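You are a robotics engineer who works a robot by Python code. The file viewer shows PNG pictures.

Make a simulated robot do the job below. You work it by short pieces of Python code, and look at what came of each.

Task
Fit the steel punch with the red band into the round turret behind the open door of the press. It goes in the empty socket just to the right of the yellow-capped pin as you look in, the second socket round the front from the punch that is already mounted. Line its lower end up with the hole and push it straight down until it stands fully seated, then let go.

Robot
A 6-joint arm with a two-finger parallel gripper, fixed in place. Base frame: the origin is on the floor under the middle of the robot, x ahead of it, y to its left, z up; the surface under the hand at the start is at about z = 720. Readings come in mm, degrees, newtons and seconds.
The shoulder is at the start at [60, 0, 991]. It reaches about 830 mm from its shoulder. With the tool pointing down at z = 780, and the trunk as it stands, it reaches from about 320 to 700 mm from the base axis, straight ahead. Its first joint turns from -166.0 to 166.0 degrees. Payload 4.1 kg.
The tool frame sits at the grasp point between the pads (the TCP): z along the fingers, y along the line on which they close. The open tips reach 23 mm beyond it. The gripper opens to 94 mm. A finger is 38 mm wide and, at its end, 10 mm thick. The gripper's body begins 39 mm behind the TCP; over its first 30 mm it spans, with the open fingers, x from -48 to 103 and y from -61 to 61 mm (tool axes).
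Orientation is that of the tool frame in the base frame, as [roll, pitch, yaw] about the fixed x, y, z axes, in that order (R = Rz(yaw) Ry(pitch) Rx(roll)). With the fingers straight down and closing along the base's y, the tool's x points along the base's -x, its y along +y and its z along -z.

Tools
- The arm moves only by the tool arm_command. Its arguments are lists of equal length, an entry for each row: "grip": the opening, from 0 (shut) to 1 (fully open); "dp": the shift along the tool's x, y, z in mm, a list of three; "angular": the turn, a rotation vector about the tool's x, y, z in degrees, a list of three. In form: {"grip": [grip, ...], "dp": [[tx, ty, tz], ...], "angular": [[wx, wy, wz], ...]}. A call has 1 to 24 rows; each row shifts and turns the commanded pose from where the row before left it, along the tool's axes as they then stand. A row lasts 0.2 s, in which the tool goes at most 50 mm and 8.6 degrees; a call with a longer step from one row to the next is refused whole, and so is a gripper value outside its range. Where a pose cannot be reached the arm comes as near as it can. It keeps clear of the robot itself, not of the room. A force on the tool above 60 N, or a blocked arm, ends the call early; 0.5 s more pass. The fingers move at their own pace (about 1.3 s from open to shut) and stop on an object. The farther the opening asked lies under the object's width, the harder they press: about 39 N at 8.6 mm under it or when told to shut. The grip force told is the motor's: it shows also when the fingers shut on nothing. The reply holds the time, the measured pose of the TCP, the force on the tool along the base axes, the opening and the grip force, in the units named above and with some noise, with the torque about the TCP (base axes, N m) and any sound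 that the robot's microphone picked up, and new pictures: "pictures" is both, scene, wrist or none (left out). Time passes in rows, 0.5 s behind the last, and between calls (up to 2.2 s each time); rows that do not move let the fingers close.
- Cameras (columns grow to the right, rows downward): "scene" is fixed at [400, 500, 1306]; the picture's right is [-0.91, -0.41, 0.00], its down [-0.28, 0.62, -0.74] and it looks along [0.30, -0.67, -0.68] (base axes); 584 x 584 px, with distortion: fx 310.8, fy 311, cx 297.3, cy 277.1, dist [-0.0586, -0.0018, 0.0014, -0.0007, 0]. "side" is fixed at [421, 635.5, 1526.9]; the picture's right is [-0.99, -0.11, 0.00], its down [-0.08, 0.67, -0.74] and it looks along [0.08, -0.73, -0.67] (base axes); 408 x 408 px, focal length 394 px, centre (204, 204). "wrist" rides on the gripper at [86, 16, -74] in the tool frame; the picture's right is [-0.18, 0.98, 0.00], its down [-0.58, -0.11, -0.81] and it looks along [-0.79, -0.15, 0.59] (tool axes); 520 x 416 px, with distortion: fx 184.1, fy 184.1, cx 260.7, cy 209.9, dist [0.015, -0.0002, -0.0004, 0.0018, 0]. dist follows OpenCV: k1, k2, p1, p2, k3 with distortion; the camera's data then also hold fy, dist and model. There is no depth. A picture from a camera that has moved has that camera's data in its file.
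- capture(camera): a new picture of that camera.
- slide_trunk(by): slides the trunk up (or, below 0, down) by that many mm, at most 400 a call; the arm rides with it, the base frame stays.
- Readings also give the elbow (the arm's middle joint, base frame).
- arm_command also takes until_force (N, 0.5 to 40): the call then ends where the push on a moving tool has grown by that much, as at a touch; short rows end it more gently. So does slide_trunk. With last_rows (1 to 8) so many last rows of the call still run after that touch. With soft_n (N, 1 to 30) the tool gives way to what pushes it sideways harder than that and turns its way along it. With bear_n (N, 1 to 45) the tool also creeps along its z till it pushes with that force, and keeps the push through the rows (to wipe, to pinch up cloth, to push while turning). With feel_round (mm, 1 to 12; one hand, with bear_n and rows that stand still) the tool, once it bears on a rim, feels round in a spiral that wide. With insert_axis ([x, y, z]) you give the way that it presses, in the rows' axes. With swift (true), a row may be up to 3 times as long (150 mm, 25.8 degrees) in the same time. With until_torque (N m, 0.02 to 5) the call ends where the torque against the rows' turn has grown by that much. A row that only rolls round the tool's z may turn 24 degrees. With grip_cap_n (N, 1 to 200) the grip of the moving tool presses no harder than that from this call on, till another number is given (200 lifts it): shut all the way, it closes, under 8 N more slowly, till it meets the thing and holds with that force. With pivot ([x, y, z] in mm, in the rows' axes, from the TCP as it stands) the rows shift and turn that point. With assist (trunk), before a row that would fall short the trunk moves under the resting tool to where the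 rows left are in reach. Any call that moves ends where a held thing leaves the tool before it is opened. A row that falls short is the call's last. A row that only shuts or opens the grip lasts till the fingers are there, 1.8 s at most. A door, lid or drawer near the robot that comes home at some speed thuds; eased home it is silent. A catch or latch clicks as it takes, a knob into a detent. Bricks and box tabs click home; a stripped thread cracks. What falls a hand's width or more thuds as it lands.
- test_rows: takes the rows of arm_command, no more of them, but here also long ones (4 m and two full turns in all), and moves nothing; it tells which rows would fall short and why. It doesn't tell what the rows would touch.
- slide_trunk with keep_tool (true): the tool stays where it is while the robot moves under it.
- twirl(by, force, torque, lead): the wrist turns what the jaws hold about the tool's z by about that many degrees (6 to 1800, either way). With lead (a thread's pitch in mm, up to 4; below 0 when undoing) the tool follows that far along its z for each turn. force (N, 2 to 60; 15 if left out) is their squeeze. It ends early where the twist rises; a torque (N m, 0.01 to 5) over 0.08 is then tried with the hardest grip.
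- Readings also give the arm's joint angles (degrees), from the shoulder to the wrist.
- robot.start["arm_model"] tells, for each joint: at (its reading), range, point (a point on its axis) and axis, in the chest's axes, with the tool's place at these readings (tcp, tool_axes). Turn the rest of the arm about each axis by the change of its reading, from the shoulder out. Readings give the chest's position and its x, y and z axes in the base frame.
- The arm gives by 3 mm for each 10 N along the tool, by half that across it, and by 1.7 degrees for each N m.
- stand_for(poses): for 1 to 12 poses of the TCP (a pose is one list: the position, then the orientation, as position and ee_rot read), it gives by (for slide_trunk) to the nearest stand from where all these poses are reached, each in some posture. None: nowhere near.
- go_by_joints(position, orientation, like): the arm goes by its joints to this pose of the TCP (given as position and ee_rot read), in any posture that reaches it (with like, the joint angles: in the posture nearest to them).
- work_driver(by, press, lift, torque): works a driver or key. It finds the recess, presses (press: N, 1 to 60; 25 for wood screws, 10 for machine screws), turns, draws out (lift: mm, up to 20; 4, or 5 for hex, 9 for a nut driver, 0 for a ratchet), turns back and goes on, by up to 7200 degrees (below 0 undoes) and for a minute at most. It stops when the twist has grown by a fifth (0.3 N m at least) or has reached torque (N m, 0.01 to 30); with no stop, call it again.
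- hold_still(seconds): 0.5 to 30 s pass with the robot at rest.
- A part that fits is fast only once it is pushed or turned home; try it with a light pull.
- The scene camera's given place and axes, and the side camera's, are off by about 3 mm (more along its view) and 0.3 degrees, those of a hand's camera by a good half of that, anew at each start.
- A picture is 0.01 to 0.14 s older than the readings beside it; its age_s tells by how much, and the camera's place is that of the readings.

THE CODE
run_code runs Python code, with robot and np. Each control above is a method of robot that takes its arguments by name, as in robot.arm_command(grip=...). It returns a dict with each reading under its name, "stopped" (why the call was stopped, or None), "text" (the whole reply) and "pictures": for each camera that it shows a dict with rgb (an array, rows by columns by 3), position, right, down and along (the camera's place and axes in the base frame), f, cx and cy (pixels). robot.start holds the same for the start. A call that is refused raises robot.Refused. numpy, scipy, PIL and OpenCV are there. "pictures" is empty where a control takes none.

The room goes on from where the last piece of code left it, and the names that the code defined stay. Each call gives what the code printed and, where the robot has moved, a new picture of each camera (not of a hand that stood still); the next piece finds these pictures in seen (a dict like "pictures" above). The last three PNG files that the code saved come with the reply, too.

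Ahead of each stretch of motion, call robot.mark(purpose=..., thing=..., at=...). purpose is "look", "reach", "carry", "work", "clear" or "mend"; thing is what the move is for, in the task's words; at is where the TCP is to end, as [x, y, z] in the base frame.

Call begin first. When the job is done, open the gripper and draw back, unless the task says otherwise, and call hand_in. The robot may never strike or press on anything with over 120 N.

Request:
begin()

```text
The code runs in /workdir/runs/start0.
time: 0.0
position: [479.4, 128.9, 1081.6]
ee_rot: [180.0, 0.0, 180.0]
wrist_force: [-1.7, 0.5, 0.2]
moment: [0.01, -0.05, -0.02]
gripper_width: 94.1
finger_force: 0.1
joint angles: [-17.1, 12.3, 0.0, 90.7, 0.0, 77.0, 17.1]
elbow: [156.9, 32.8, 1289.1]
trunk travel left (down, up): [-421.0, 169.0]
chest position: [1.0, -0.1, 1001.7]
chest axes: [[1.0, -0.0002, 0.0], [0.0002, 1.0, -0.0007], [0.0, 0.0007, 1.0]]
at 0 s; pictures: scene, wrist, side
```

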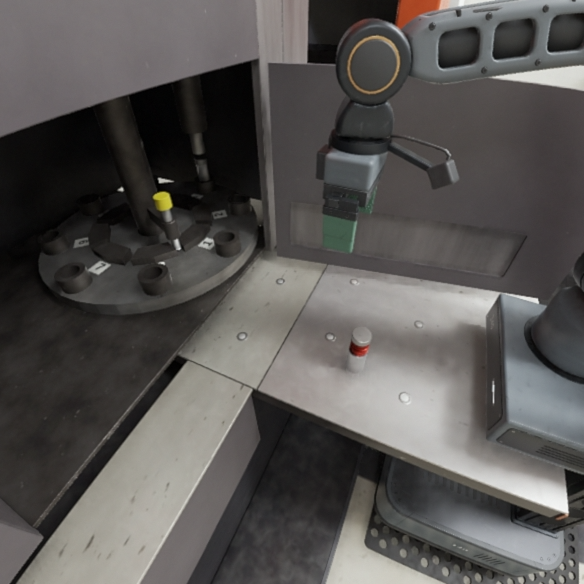

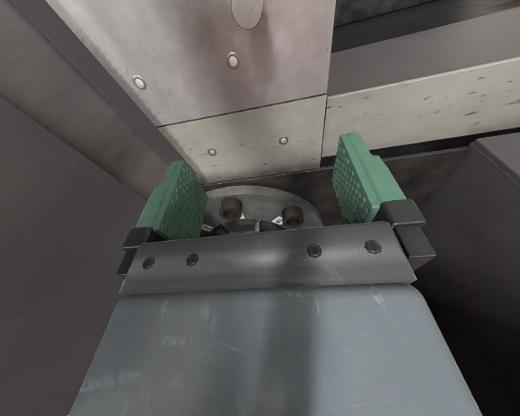

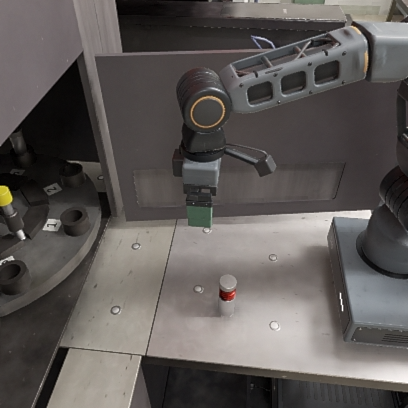

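```python
import cv2, json
from PIL import Image
s=robot.start
print({k:v for k,v in s.items() if k not in('pictures',)})
for k,p in s['pictures'].items():
    print(k,{a:(b if a!='rgb' else b.shape) for a,b in p.items()})
def up(img,x0,y0,x1,y1,sc,name):
    c=img[y0:y1,x0:x1]
    c=cv2.resize(c,None,fx=sc,fy=sc,interpolation=cv2.INTER_CUBIC)
    Image.fromarray(c).save(name)
def gam(img,g=0.6):
    return (255*(img/255.)**g).astype(np.uint8)
P0=s['pictures']
up(gam(P0['scene']['rgb']),20,60,300,340,4,'a.png')
up(gam(P0['side']['rgb']),0,100,140,330,5,'b.png')
up(P0['scene']['rgb'],310,300,410,400,8,'c.png')
```

```text
{'stopped': None, 'text': 'time: 0.0\nposition: [479.4, 128.9, 1081.6]\nee_rot: [180.0, 0.0, 180.0]\nwrist_force: [-1.7, 0.5, 0.2]\nmoment: [0.01, -0.05, -0.02]\ngripper_width: 94.1\nfinger_force: 0.1\njoint angles: [-17.1, 12.3, 0.0, 90.7, 0.0, 77.0, 17.1]\nelbow: [156.9, 32.8, 1289.1]\ntrunk travel left (down, up): [-421.0, 169.0]\nchest position: [1.0, -0.1, 1001.7]\nchest axes: [[1.0, -0.0002, 0.0], [0.0002, 1.0, -0.0007], [0.0, 0.0007, 1.0]]', 'time': 0.0, 'position': [479.4, 128.9, 1081.6], 'ee_rot': [180.0, 0.0, 180.0], 'wrist_force': [-1.7, 0.5, 0.2], 'moment': [0.01, -0.05, -0.02], 'gripper_width': 94.1, 'finger_force': 0.1, 'joint angles': [-17.1, 12.3, 0.0, 90.7, 0.0, 77.0, 17.1], 'elbow': [156.9, 32.8, 1289.1], 'trunk travel left (down, up)': [-421.0, 169.0], 'chest position': [1.0, -0.1, 1001.7], 'chest axes': [[1.0, -0.0002, 0.0], [0.0002, 1.0, -0.0007], [0.0, 0.0007, 1.0]], 'arm_model': {'at': [-17.06, 12.31, 0.0, 90.73, 0.0, 76.96, 17.07], 'range': [[-164.0, 164.0], [-84.0, 118.0], [0.0, 0.0], [2.0, 147.0], [-164.0, 164.0], [-115.0, 115.0], [-172.0, 172.0]], 'point': [[60.0, -0.6, -172.2], [60.0, -0.7, -11.3], [79.1, 5.1, 80.2], [157.4,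 29.0, 286.0], [265.7, 62.2, 297.0], [479.0, 127.6, 245.3], [479.0, 127.7, 175.3]], 'axis': [[0.0, 0.0007, -1.0], [-0.2933, 0.956, 0.0007], [0.0, 0.0, 0.0], [-0.2933, 0.956, 0.0007], [0.9314, 0.2859, -0.2254], [-0.2933, 0.956, 0.0007], [0.0, 0.0007, -1.0]], 'slides': [False, False, False, False, False, False, False], 'tcp': [479.0, 127.8, 68.3], 'tool_axes': [[-1.0, 0.0001, 0.0], [0.0001, 1.0, 0.0007], [0.0, 0.0007, -1.0]]}}
scene {'position': array([ 400.,  500., 1306.]), 'right': array([-0.9134, -0.407 ,  0.    ]), 'down': array([-0.2756,  0.6185, -0.7359]), 'along': array([ 0.2995, -0.6722, -0.6771]), 'f': 310.8, 'cx': 297.3, 'cy': 277.1, 'fy': 311.0, 'dist': array([-0.0586, -0.0018,  0.0014, -0.0007,  0.    ]), 'model': 'radial', 'age_s': 0.097, 'rgb': (584, 584, 3)}
wrist {'position': array([ 393.2,  145.2, 1156.7]), 'right': array([ 0.1854,  0.9826, -0.0021]), 'down': array([ 0.5816, -0.1081,  0.8063]), 'along': array([ 0.792 , -0.1507, -0.5916]), 'f': 184.1, 'cx': 260.7, 'cy': 209.9, 'fy': 184.1, 'dist': array([ 0.015 , -0.0002, -0.0004,  0.0018,  0.    ]), 'model': 'radial', 'age_s': 0.04, 'rgb': (416, 520, 3)}
side {'position': array([ 421. ,  635.5, 1526.9]), 'right': array([-0.9936, -0.1127,  0.    ]), 'down': array([-0.076 ,  0.6701, -0.7384]), 'along': array([ 0.0832, -0.7337, -0.6744]), 'f': 393.9, 'cx': 204.0, 'cy': 204.0, 'age_s': 0.084, 'rgb': (408, 408, 3)}
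at 0 s; pictures: a.png, b.png, c.png
```

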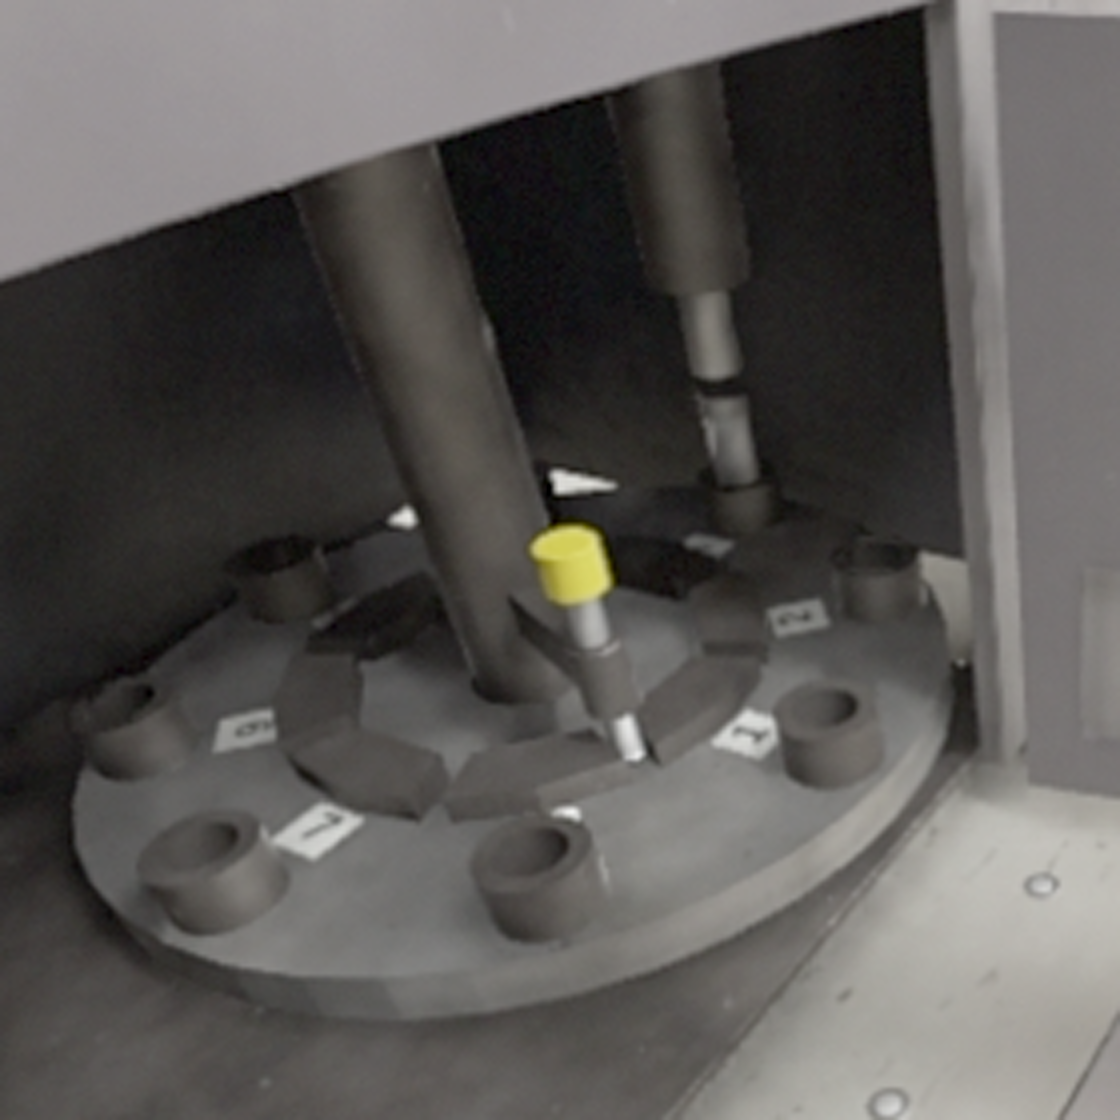

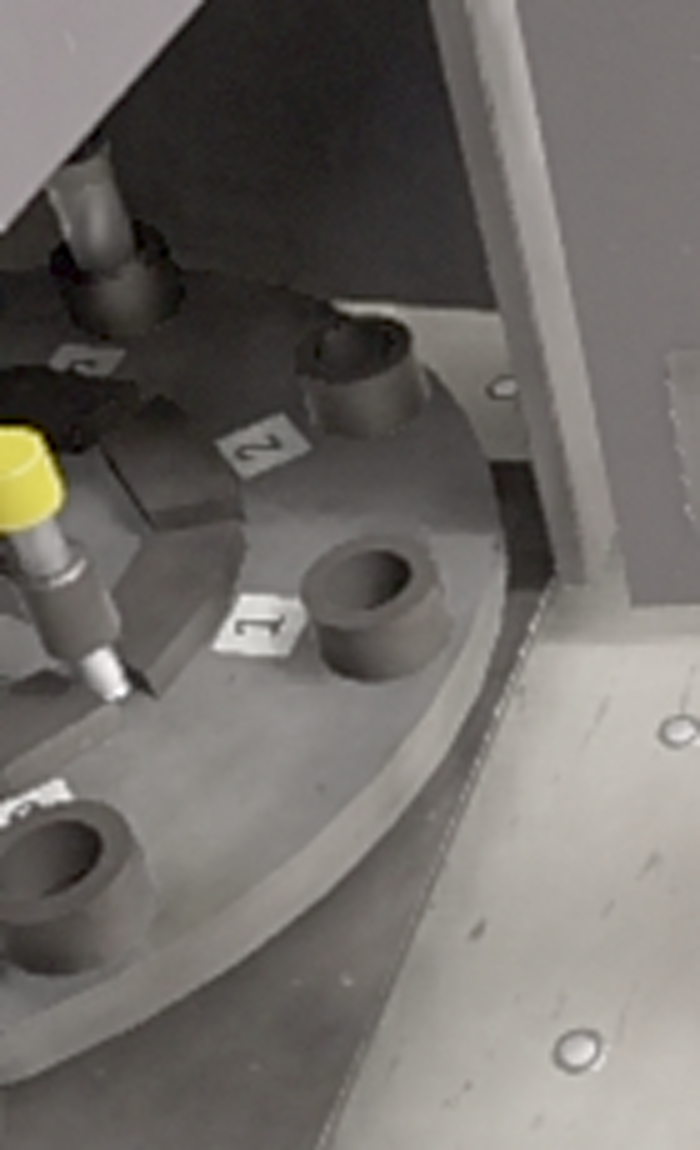

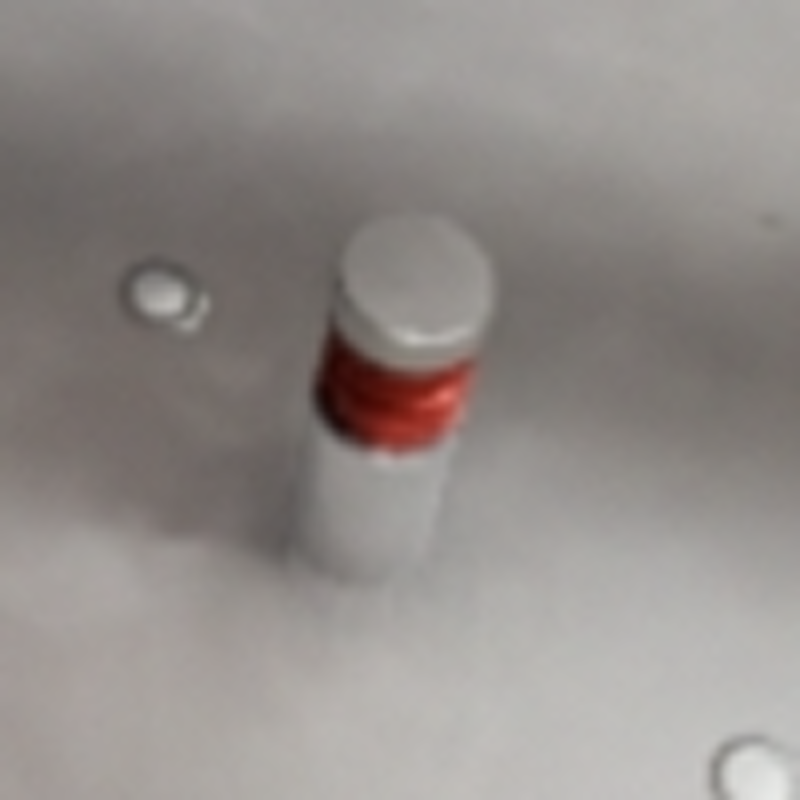

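```python
def avg(cam,n=8):
    ps=[robot.capture(camera=cam)['pictures'][cam] for i in range(n)]
    p=dict(ps[0]); p['f32']=np.mean([q['rgb'].astype(np.float32) for q in ps],0); p['rgb']=np.clip(p['f32']+.5,0,255).astype(np.uint8)
    return p
A={c:avg(c) for c in('scene','side','wrist')}
def KD(p):
    K=np.array([[p['f'],0,p['cx']],[0,p.get('fy',p['f']),p['cy']],[0,0,1.]])
    return K,np.array(p.get('dist',np.zeros(5)),float)
def Rc(p):
    R=np.array([p['right'],p['down'],p['along']],float)
    u,_,v=np.linalg.svd(R); return u@v
def ray(p,u,v):
    K,D=KD(p)
    n=cv2.undistortPoints(np.array([[[u,v]]],float),K,D)[0,0]
    d=Rc(p).T@np.array([n[0],n[1],1]); return np.array(p['position'],float),d/np.linalg.norm(d)
def proj(p,X):
    K,D=KD(p); X=np.atleast_2d(np.array(X,float))
    c=(X-p['position'])@Rc(p).T
    return cv2.projectPoints(c,np.zeros(3),np.zeros(3),K,D)[0][:,0]
def tri(*obs):
    M=np.zeros((3,3));b=np.zeros(3);rs=[ray(*o) for o in obs]
    for o,d in rs:
        Q=np.eye(3)-np.outer(d,d);M+=Q;b+=Q@o
    X=np.linalg.solve(M,b)
    return X.round(1),[round(float(np.linalg.norm(np.cross(X-o,d))),1) for o,d in rs]
def onz(p,u,v,z):
    o,d=ray(p,u,v); return o+d*(z-o[2])/d[2]
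def view(p,x0,y0,x1,y1,sc,name,g=0.7,pts=None,grid=10,lines=None,gain=1):
    img=np.clip(255*(gain*p.get('f32',p['rgb'])/255.)**g,0,255).astype(np.uint8)
    c=cv2.resize(img[y0:y1,x0:x1],None,fx=sc,fy=sc,interpolation=cv2.INTER_CUBIC)
    f=lambda u,v:(int(round((u-x0+.5)*sc-.5)),int(round((v-y0+.5)*sc-.5)))
    if grid:
        for u in range(-(-x0//grid)*grid,x1,grid):
            a=f(u,y0)[0]; cv2.line(c,(a,0),(a,8),(0,255,255),1); cv2.putText(c,str(u),(a-12,20),0,0.38,(0,255,255),1)
        for v in range(-(-y0//grid)*grid,y1,grid):
            a=f(x0,v)[1]; cv2.line(c,(0,a),(8,a),(0,255,255),1); cv2.putText(c,str(v),(10,a+4),0,0.38,(0,255,255),1)
    if pts is not None:
        for u,v in pts: cv2.circle(c,f(u,v),1,(0,255,0),-1)
    Image.fromarray(c).save(name)
view(A['scene'],205,222,255,267,20,'a.png')
view(A['side'],50,198,100,243,20,'b.png')
view(A['wrist'],195,175,325,245,8,'c.png')
```

```text
at 0 s; pictures: a.png, b.png, c.png
```

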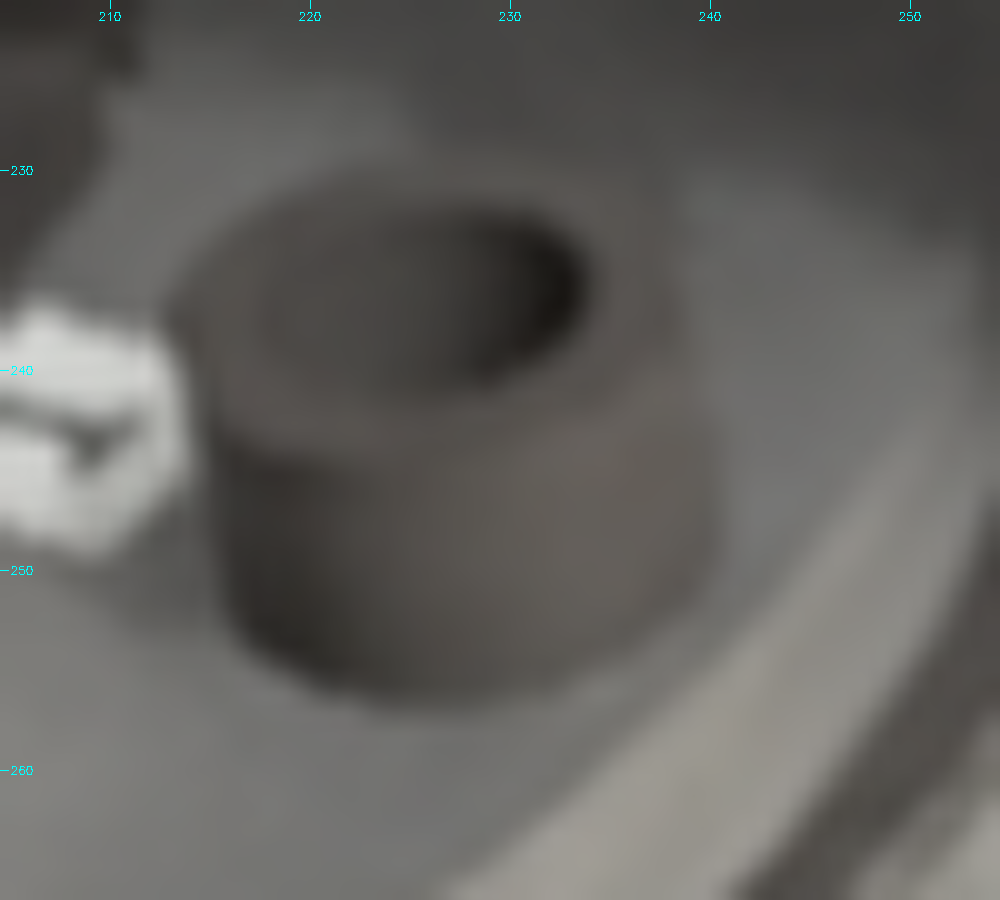

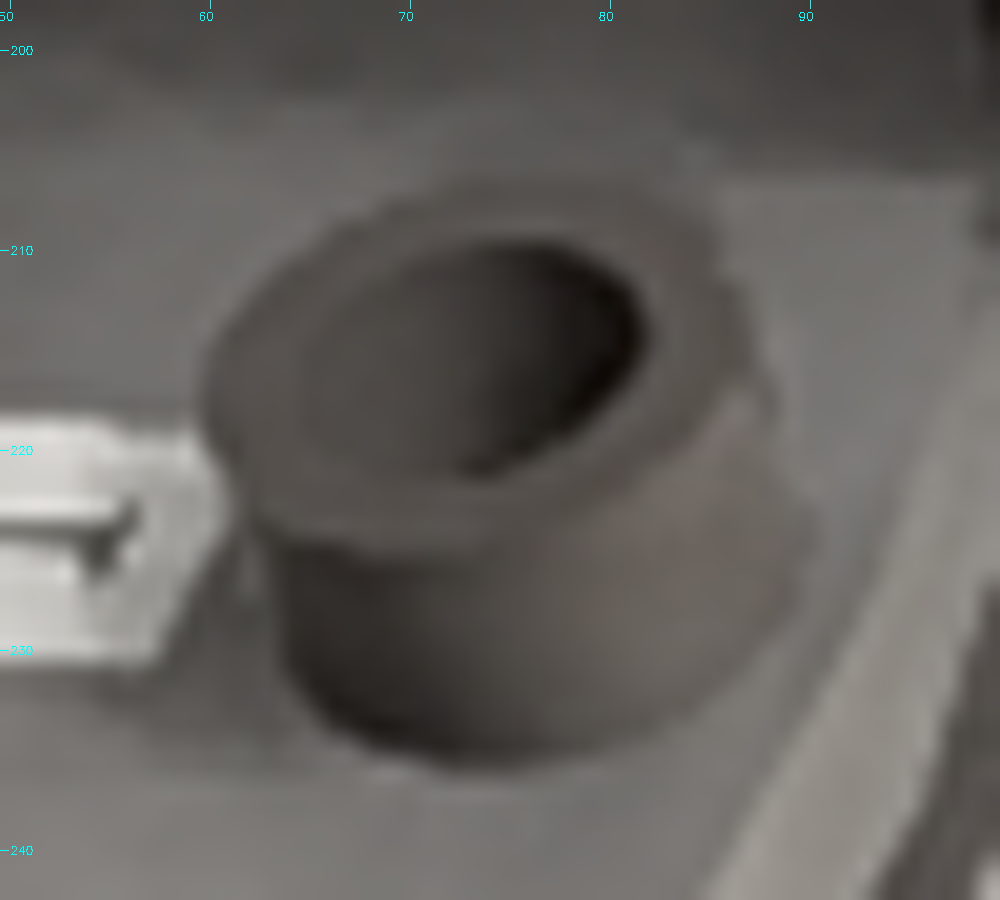

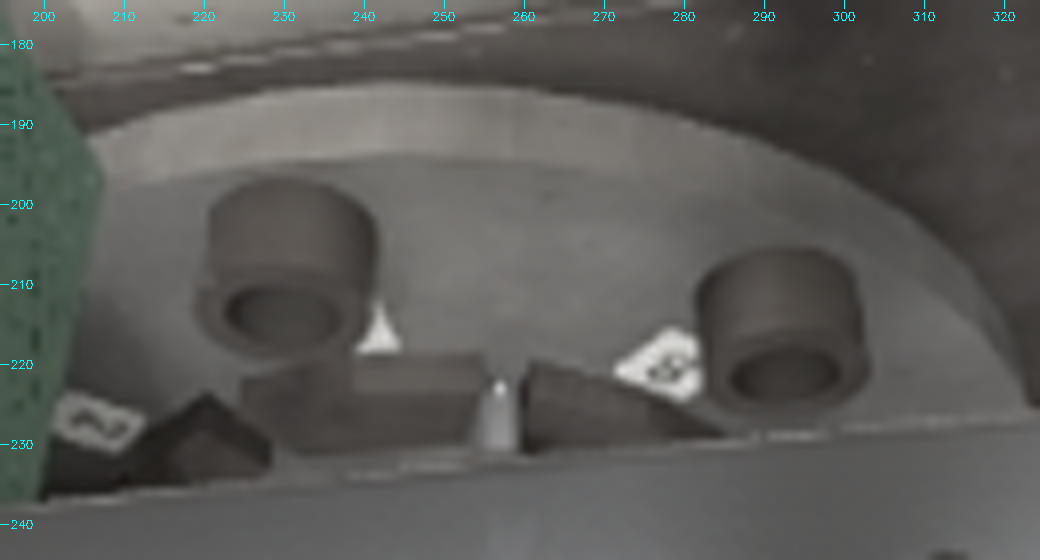

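```python
S,D_,W=A['scene'],A['side'],A['wrist']
print('sock1',tri((S,225.6,236.6),(D_,73.2,215.5),(W,229.8,213.4)))
print('sock1 (2)',tri((S,225.6,236.6),(W,229.8,213.4)),tri((D_,73.2,215.5),(W,229.8,213.4)))
view(S,320,315,390,385,14,'a.png',g=1)
view(D_,190,262,260,332,14,'b.png',g=1)
view(W,120,0,340,180,5,'c.png',g=1)
```

```text
sock1 (array([834.9, -35.6, 833.1]), [8.6, 5.5, 4.8])
sock1 (2) (array([850.5, -43.7, 821.3]), [4.9, 4.9]) (array([828.1, -34.8, 834.5]), [2.3, 2.3])
at 0 s; pictures: a.png, b.png, c.png
```

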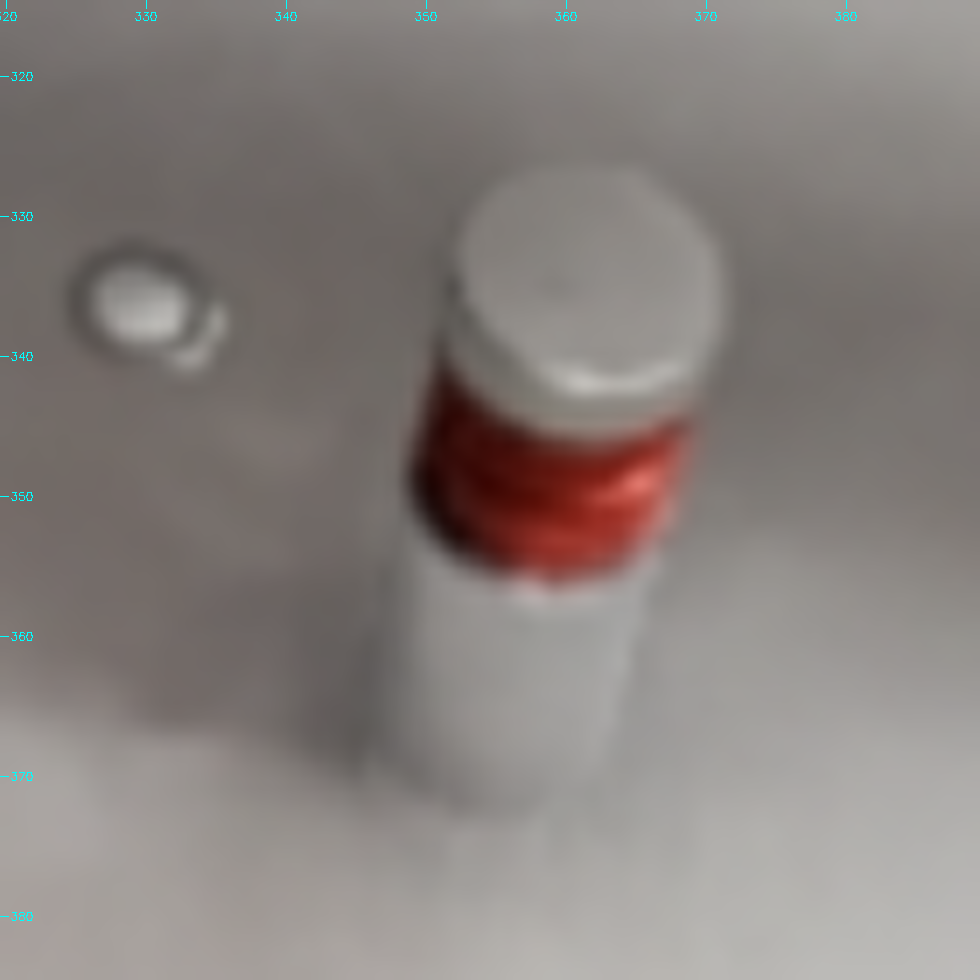

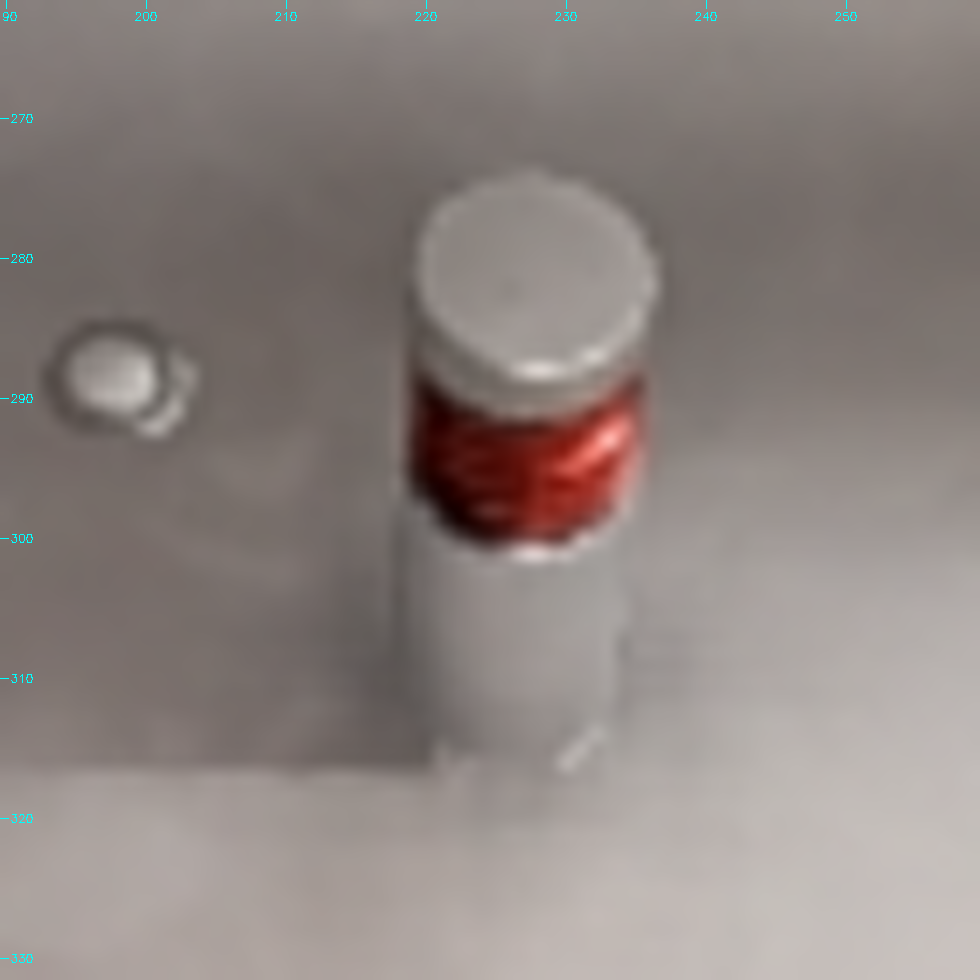

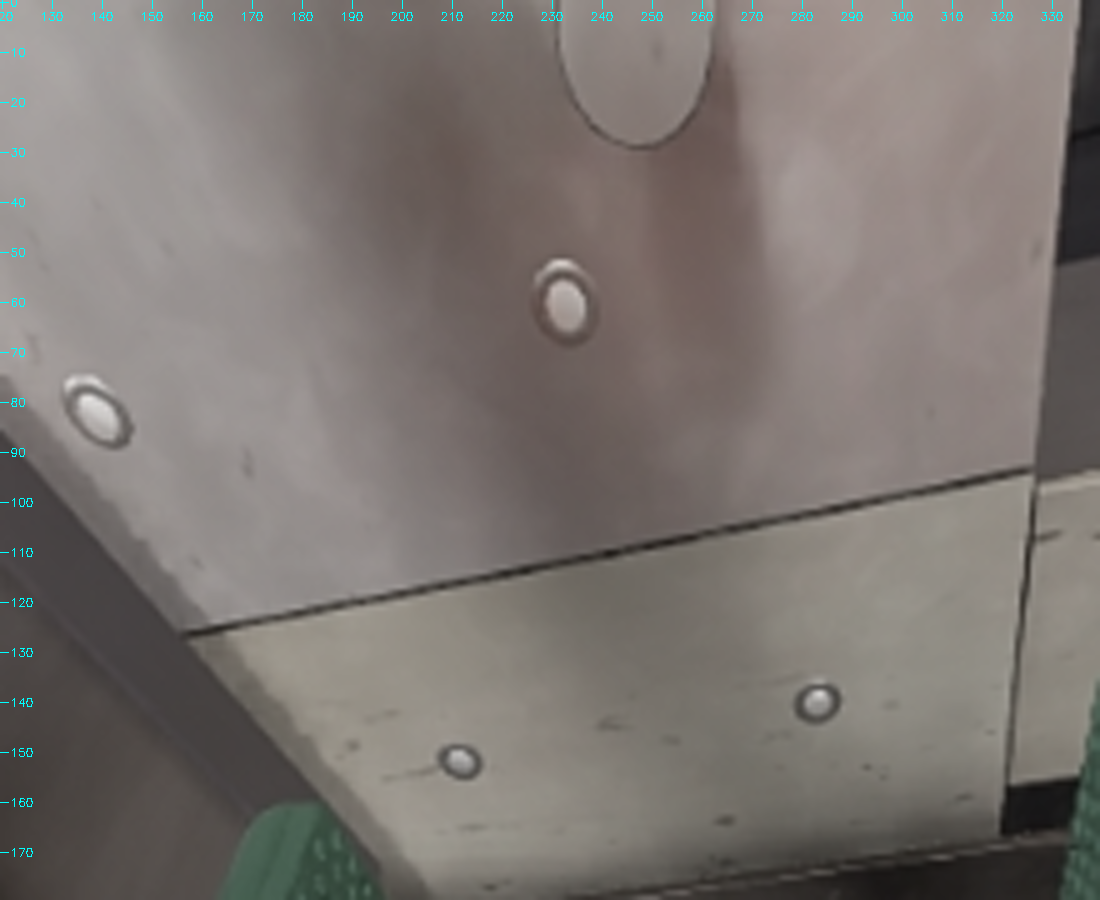

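```python
view(S,170,240,440,420,4,'a.png',g=1,grid=20)
view(D_,40,190,300,380,4,'b.png',g=1,grid=20)
def tile(p,pts,r=9,sc=16,g=1):
    out=[]
    for (u,v) in pts:
        x0,y0=int(round(u))-r,int(round(v))-r
        img=np.clip(255*(p.get('f32',p['rgb'])/255.)**g,0,255).astype(np.uint8)
        img=cv2.copyMakeBorder(img,30,30,30,30,cv2.BORDER_CONSTANT)
        c=cv2.resize(img[y0+30:y0+30+2*r+1,x0+30:x0+30+2*r+1],None,fx=sc,fy=sc,interpolation=cv2.INTER_CUBIC)
        a=(int(round((u-x0+.5)*sc-.5)),int(round((v-y0+.5)*sc-.5)))
        cv2.drawMarker(c,a,(0,255,0),0,10,1); cv2.putText(c,'%.1f,%.1f'%(u,v),(3,12),0,0.4,(0,255,255),1)
        out.append(c)
    return np.hstack(out)
L={'r1':[(329.6,336.3),(197.5,288.3),(233,61.3)],
   'r2':[(354.2,282),(206.3,230),(139.4,82.7)],
   'r3':[(280.3,281.2),(135.5,246),(211.5,151.9)],
   'r4':[(241.8,336),(115.3,309.8),(283,140.1)]}
Image.fromarray(np.vstack([tile(p,[L[k][i] for k in L]) for i,p in enumerate((S,D_,W))])).save('c.png')
for k in L: print(k,tri(*[(p,*L[k][i]) for i,p in enumerate((S,D_,W))]))
print(tri((S,361.7,334.3),(D_,227.9,281.2)))
```

```text
r1 (array([503.1,  70. , 721.1]), [6.2, 3.7, 4.2])
r2 (array([ 503.7, -134.9,  715. ]), [6.1, 3.7, 4.5])
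r3 (array([691.6, -55.2, 713.3]), [6.8, 4.3, 3.8])
r4 (array([689.5, 149.5, 717. ]), [7.3, 4.8, 3.9])
(array([429.4, 151.7, 870.8]), [3.9, 3.9])
at 0 s; pictures: a.png, b.png, c.png
```

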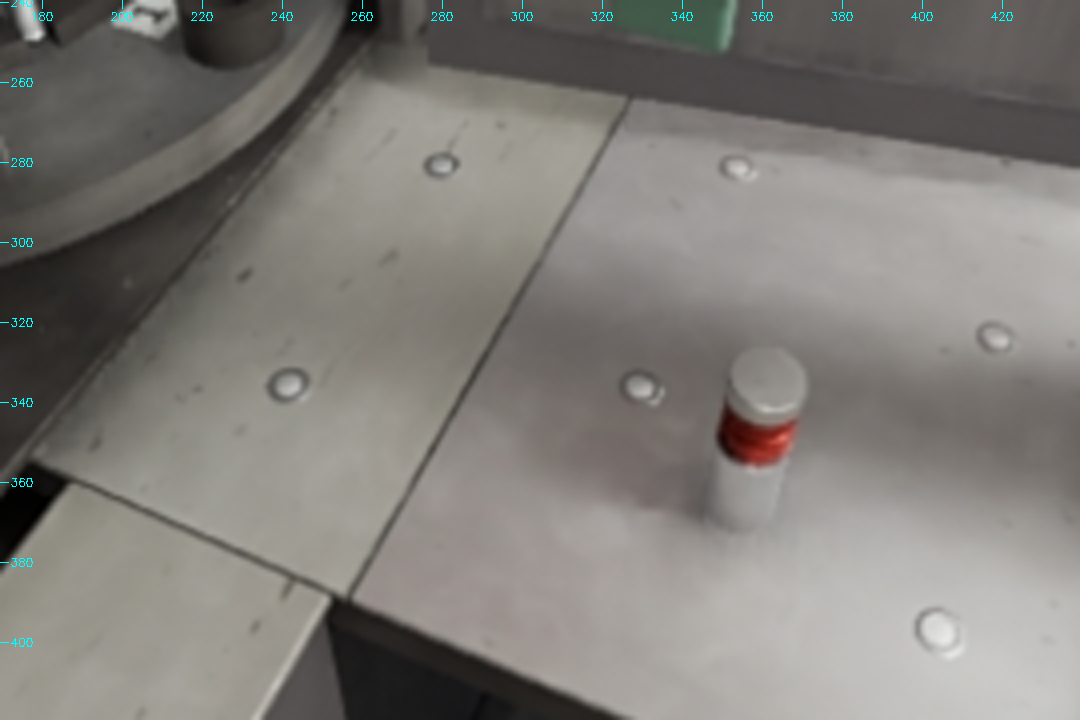

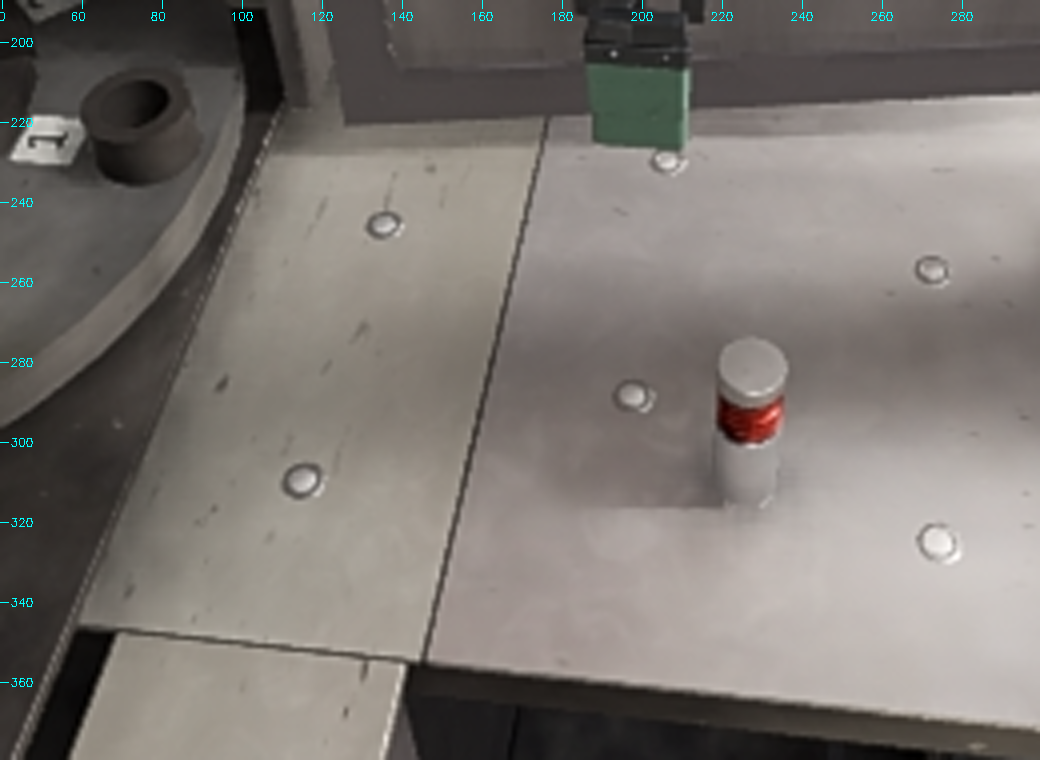

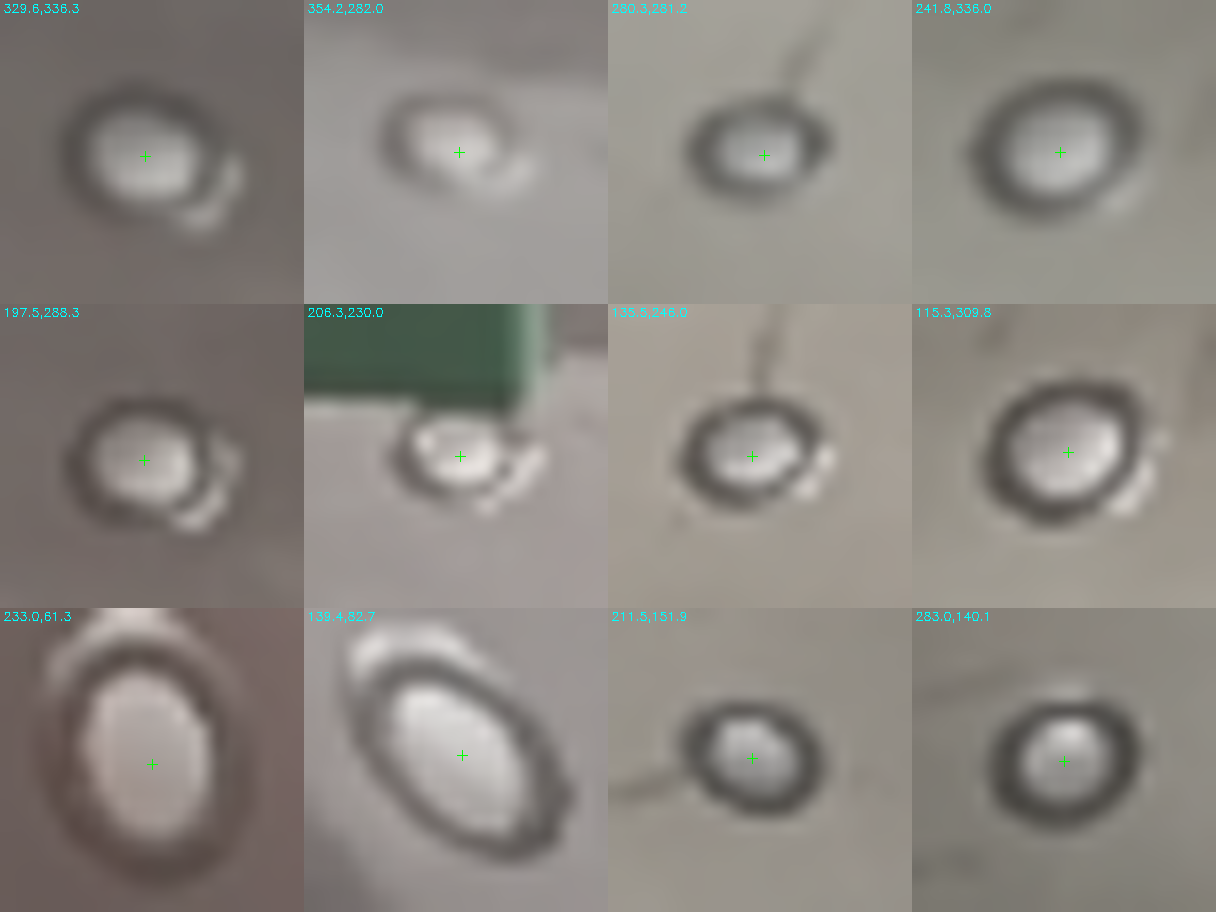

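```python
view(S,0,0,300,340,3,'a.png',g=0.7,grid=20)
view(S,290,0,480,270,4,'b.png',g=0.7,grid=20)
view(D_,150,50,300,240,6,'c.png',g=0.7,grid=10)
```

```text
at 0 s; pictures: a.png, b.png, c.png
```

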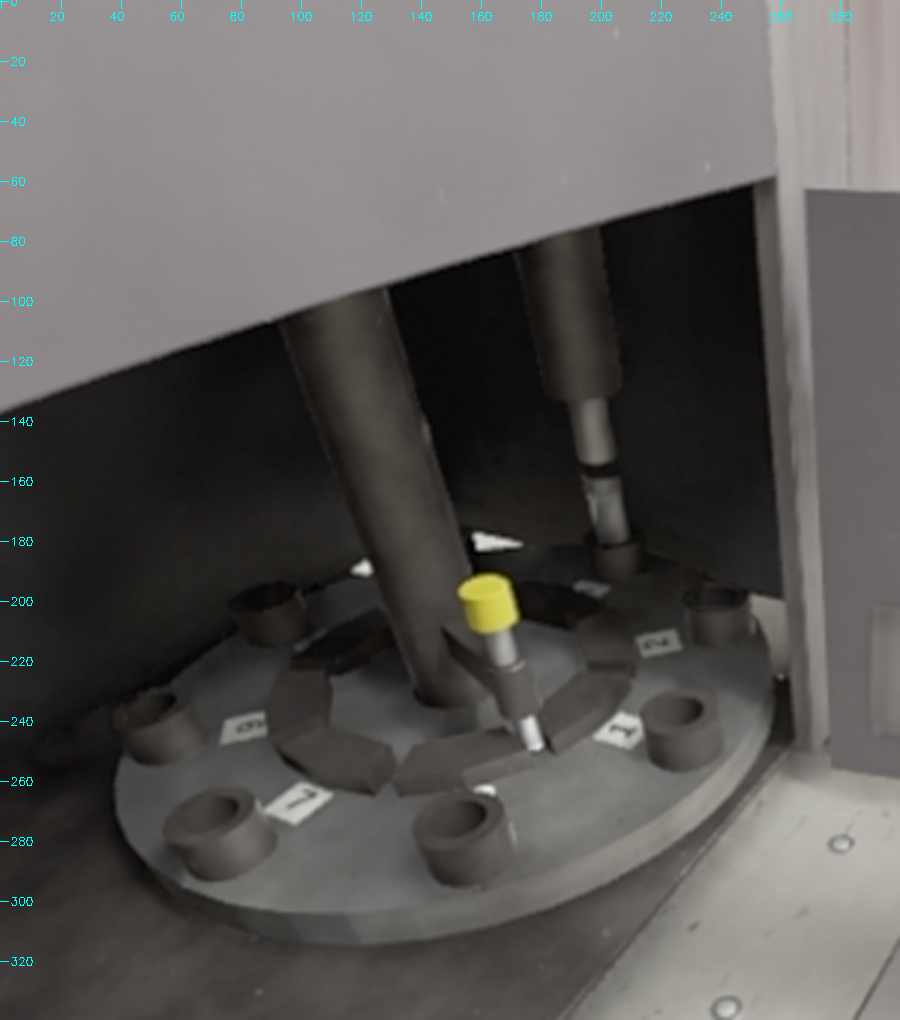

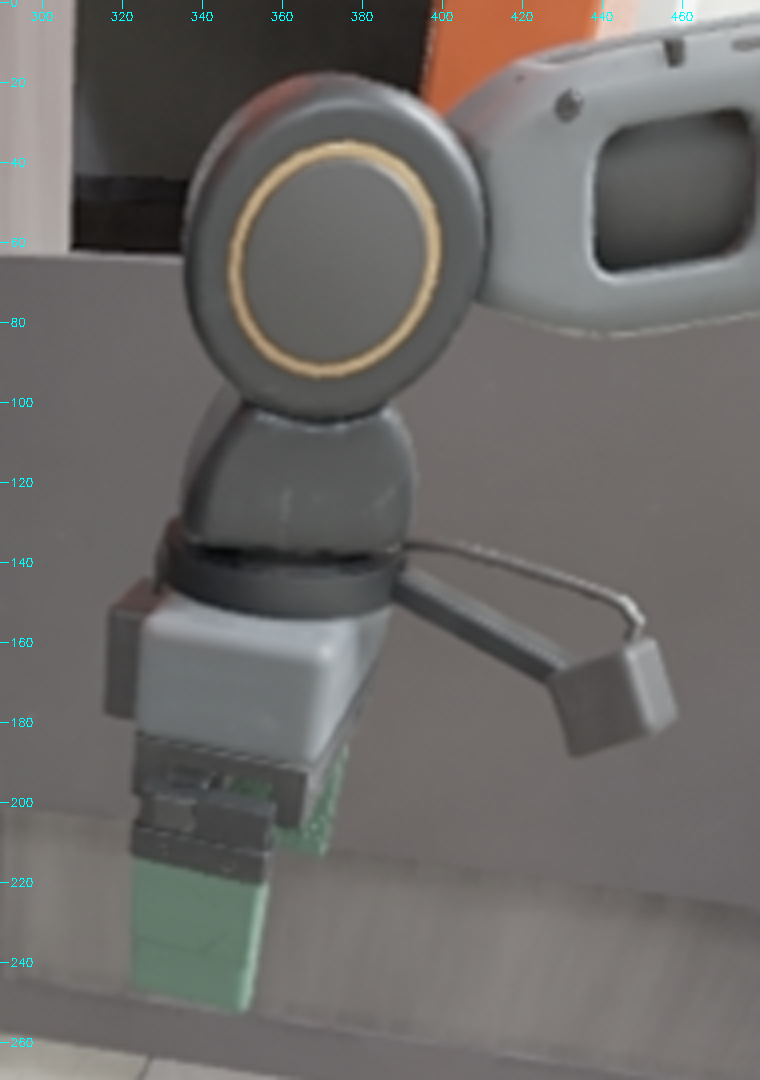

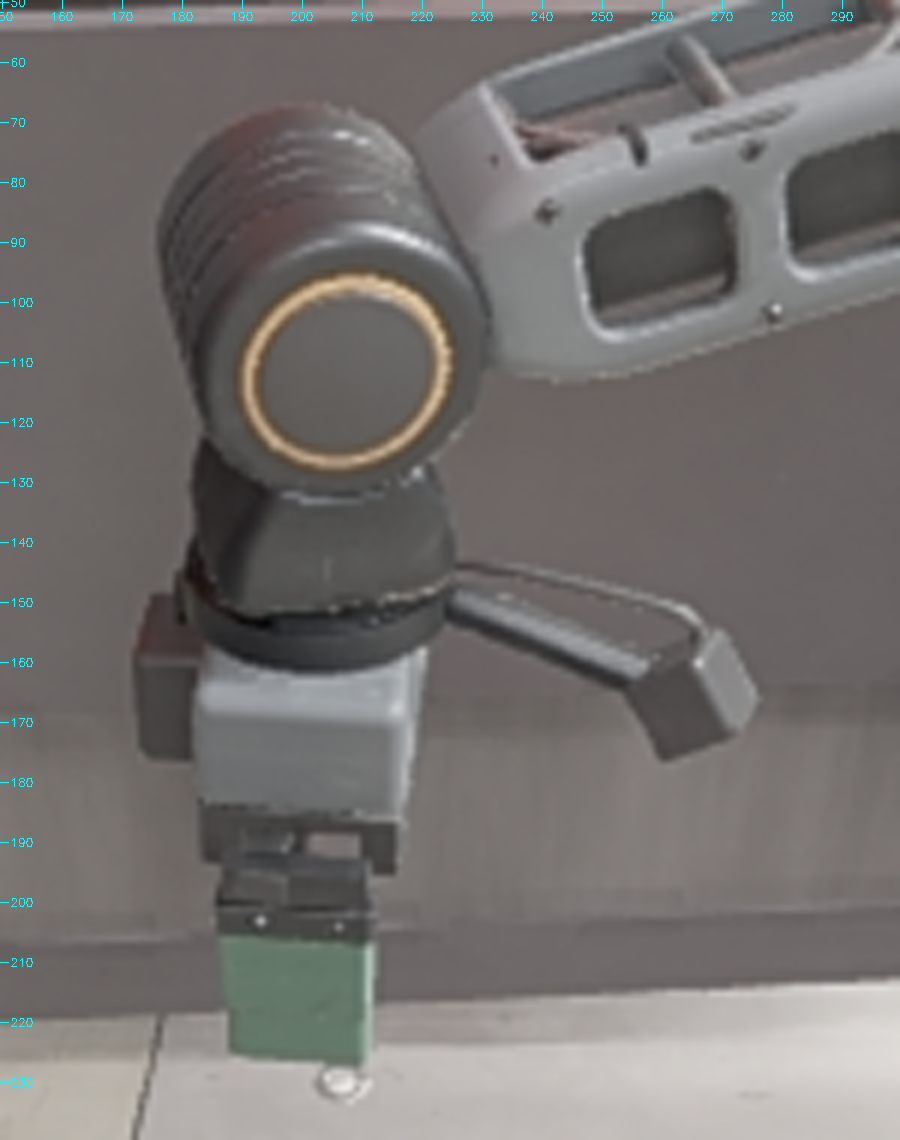

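```python
from scipy.optimize import least_squares
from scipy.spatial.transform import Rotation as Rot
def Rt(r): return Rot.from_euler('xyz',r['ee_rot'],degrees=True).as_matrix()
S['cam']='scene';D_['cam']='side';W['cam']='wrist'
def adj(p,x):
    # x: rotation (deg, camera axes), shift (mm, camera axes)
    q=dict(p); R=Rc(p); Rn=Rot.from_rotvec(np.radians(x[:3])).as_matrix()@R
    q['right'],q['down'],q['along']=Rn; q['position']=np.array(p['position'],float)+R.T@x[3:6]; return q
OBS={'r1':[(S,329.5,336.3),(D_,197.4,288.4),(W,232.7,60.8)],
'r2':[(S,353.7,281.5),(D_,206.1,229.8),(W,139.2,82.8)],
'r3':[(S,279.9,280.9),(D_,135.4,245.7),(W,211.5,151.9)],
'r4':[(S,241.6,335.8),(D_,115.1,309.7),(W,283.0,140.2)],
'r5':[(S,418.5,323.9),(D_,272.5,256.8)],
'r6':[(S,404.0,397.0),(D_,273.9,324.8)],
'c1':[(S,256.4,389.3),(D_,145.7,355),(W,326.5,93.3)],
's1':[(S,225.6,236.6),(D_,73.2,215.5),(W,229.8,213.4)],
's8':[(S,152.2,272.3),(D_,9.6,271.3),(W,292.6,220.7)],
'pt':[(S,361.7,334.3),(D_,227.9,281.2)],
'ring':[(S,373.2,64.0),(D_,207.3,111.5)],
'pin':[(S,178.5,249),(D_,23.4,238.5),(W,257,222.4)],
}
CI={'scene':0,'side':1,'wrist':2}
def bundle(OBS,extra=None,verbose=True):
    names=list(OBS); X0=np.array([tri(*[o[:3] for o in OBS[k]])[0] for k in names])
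    def res(x):
        c=x[:18].reshape(3,6); X=x[19:].reshape(-1,3); r=[]
        for k,Xk in zip(names,X):
            for o in OBS[k]:
                p,u,v=o[:3]; sg=o[3] if len(o)>3 else (1.0 if k in('pin',) else 0.3)
                r+=list((proj(adj(p,c[CI[p['cam']]]),Xk)[0]-[u,v])/sg)
            if k[0]=='r' and k[1].isdigit(): r.append((Xk[2]-x[18])/0.5)
        for i in range(3):
            m=1 if i<2 else 0.6
            r+=list(c[i]/(m*np.array([.3,.3,.3,3,3,5])))
        if extra: r+=list(extra(c,dict(zip(names,X))))
        return np.array(r)
    sol=least_squares(res,np.r_[np.zeros(18),720,X0.ravel()])
    c=sol.x[:18].reshape(3,6); X=dict(zip(names,sol.x[19:].reshape(-1,3)))
    sd=np.sqrt(np.diag(np.linalg.inv(sol.jac.T@sol.jac)))[19:].reshape(-1,3)
    if verbose:
        print('cost',sol.cost,'ztab',sol.x[18]);print(c.round(2))
        for k,s_ in zip(names,sd): print(k,X[k].round(1),s_.round(1),[tuple((proj(adj(o[0],c[CI[o[0]['cam']]]),X[k])[0]-o[1:3]).round(1).tolist()) for o in OBS[k]])
    return c,X
np.set_printoptions(suppress=True,linewidth=160)
C,X=bundle(OBS)
Sa,Da,Wa=adj(S,C[0]),adj(D_,C[1]),adj(W,C[2])
T0=np.array(s['position']);R0=Rt(s)
fc=[T0+R0@np.array([a,b,23]) for a in(-19,19) for b in(57,47,-47,-57)]
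view(Sa,310,170,390,265,10,'a.png',pts=proj(Sa,fc))
view(Da,175,175,225,235,16,'b.png',pts=proj(Da,fc))
view(Wa,110,110,440,300,3,'c.png',pts=proj(Wa,fc))
```

```text
cost 7.921323182209084 ztab 718.037611803559
[[ 0.13 -0.56  0.12  1.82  0.66  5.33]
 [ 0.13 -0.07 -0.14 -0.45  1.46 -3.26]
 [ 0.15 -0.15  0.06 -0.03  0.83 -0.37]]
r1 [500.8  69.5 718.1] [2.5 2.7 5. ] [(-0.0, 0.2), (0.2, 0.1), (-0.1, 0.2)]
r2 [ 501.1 -131.9  718. ] [2.7 4.2 5. ] [(0.1, -0.1), (0.1, -0.1), (0.1, 0.0)]
r3 [686.6 -51.3 718. ] [3.7 3.6 5. ] [(-0.0, -0.1), (0.0, -0.1), (0.1, -0.1)]
r4 [686.5 150.1 718.1] [3.5 2.4 4.9] [(-0.1, -0.1), (0.0, -0.0), (-0.0, -0.1)]
r5 [315.6 -52.3 718. ] [2.5 3.7 5. ] [(0.0, -0.0), (-0.0, 0.0)]
r6 [315.8 148.9 718. ] [2.4 2.5 5. ] [(-0.0, -0.0), (0.0, 0.0)]
c1 [591.1 251.5 718.5] [2.8 2.1 4.7] [(-0.0, -0.1), (-0.2, -0.1), (0.0, -0.3)]
s1 [827.9 -31.9 836.2] [4.6 3.5 4.2] [(0.2, 0.1), (-0.1, 0.0), (0.0, 0.2)]
s8 [903.3 153.6 837.1] [5.  2.5 4.1] [(-0.0, 0.1), (0.1, 0.1), (-0.2, 0.3)]
pt [427.1 128.  837.6] [ 2.2 11.6 15.2] [(0.0, -0.0), (-0.0, 0.0)]
ring [ 469.4  164.  1259.9] [2.  3.7 2.2] [(-0.0, 0.0), (0.0, -0.0)]
pin [940.3  29.8 804.7] [7.1 5.1 6.5] [(0.0, -0.0), (-0.0, -0.1), (0.1, -0.1)]
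at 0 s; pictures: a.png, b.png, c.png
```

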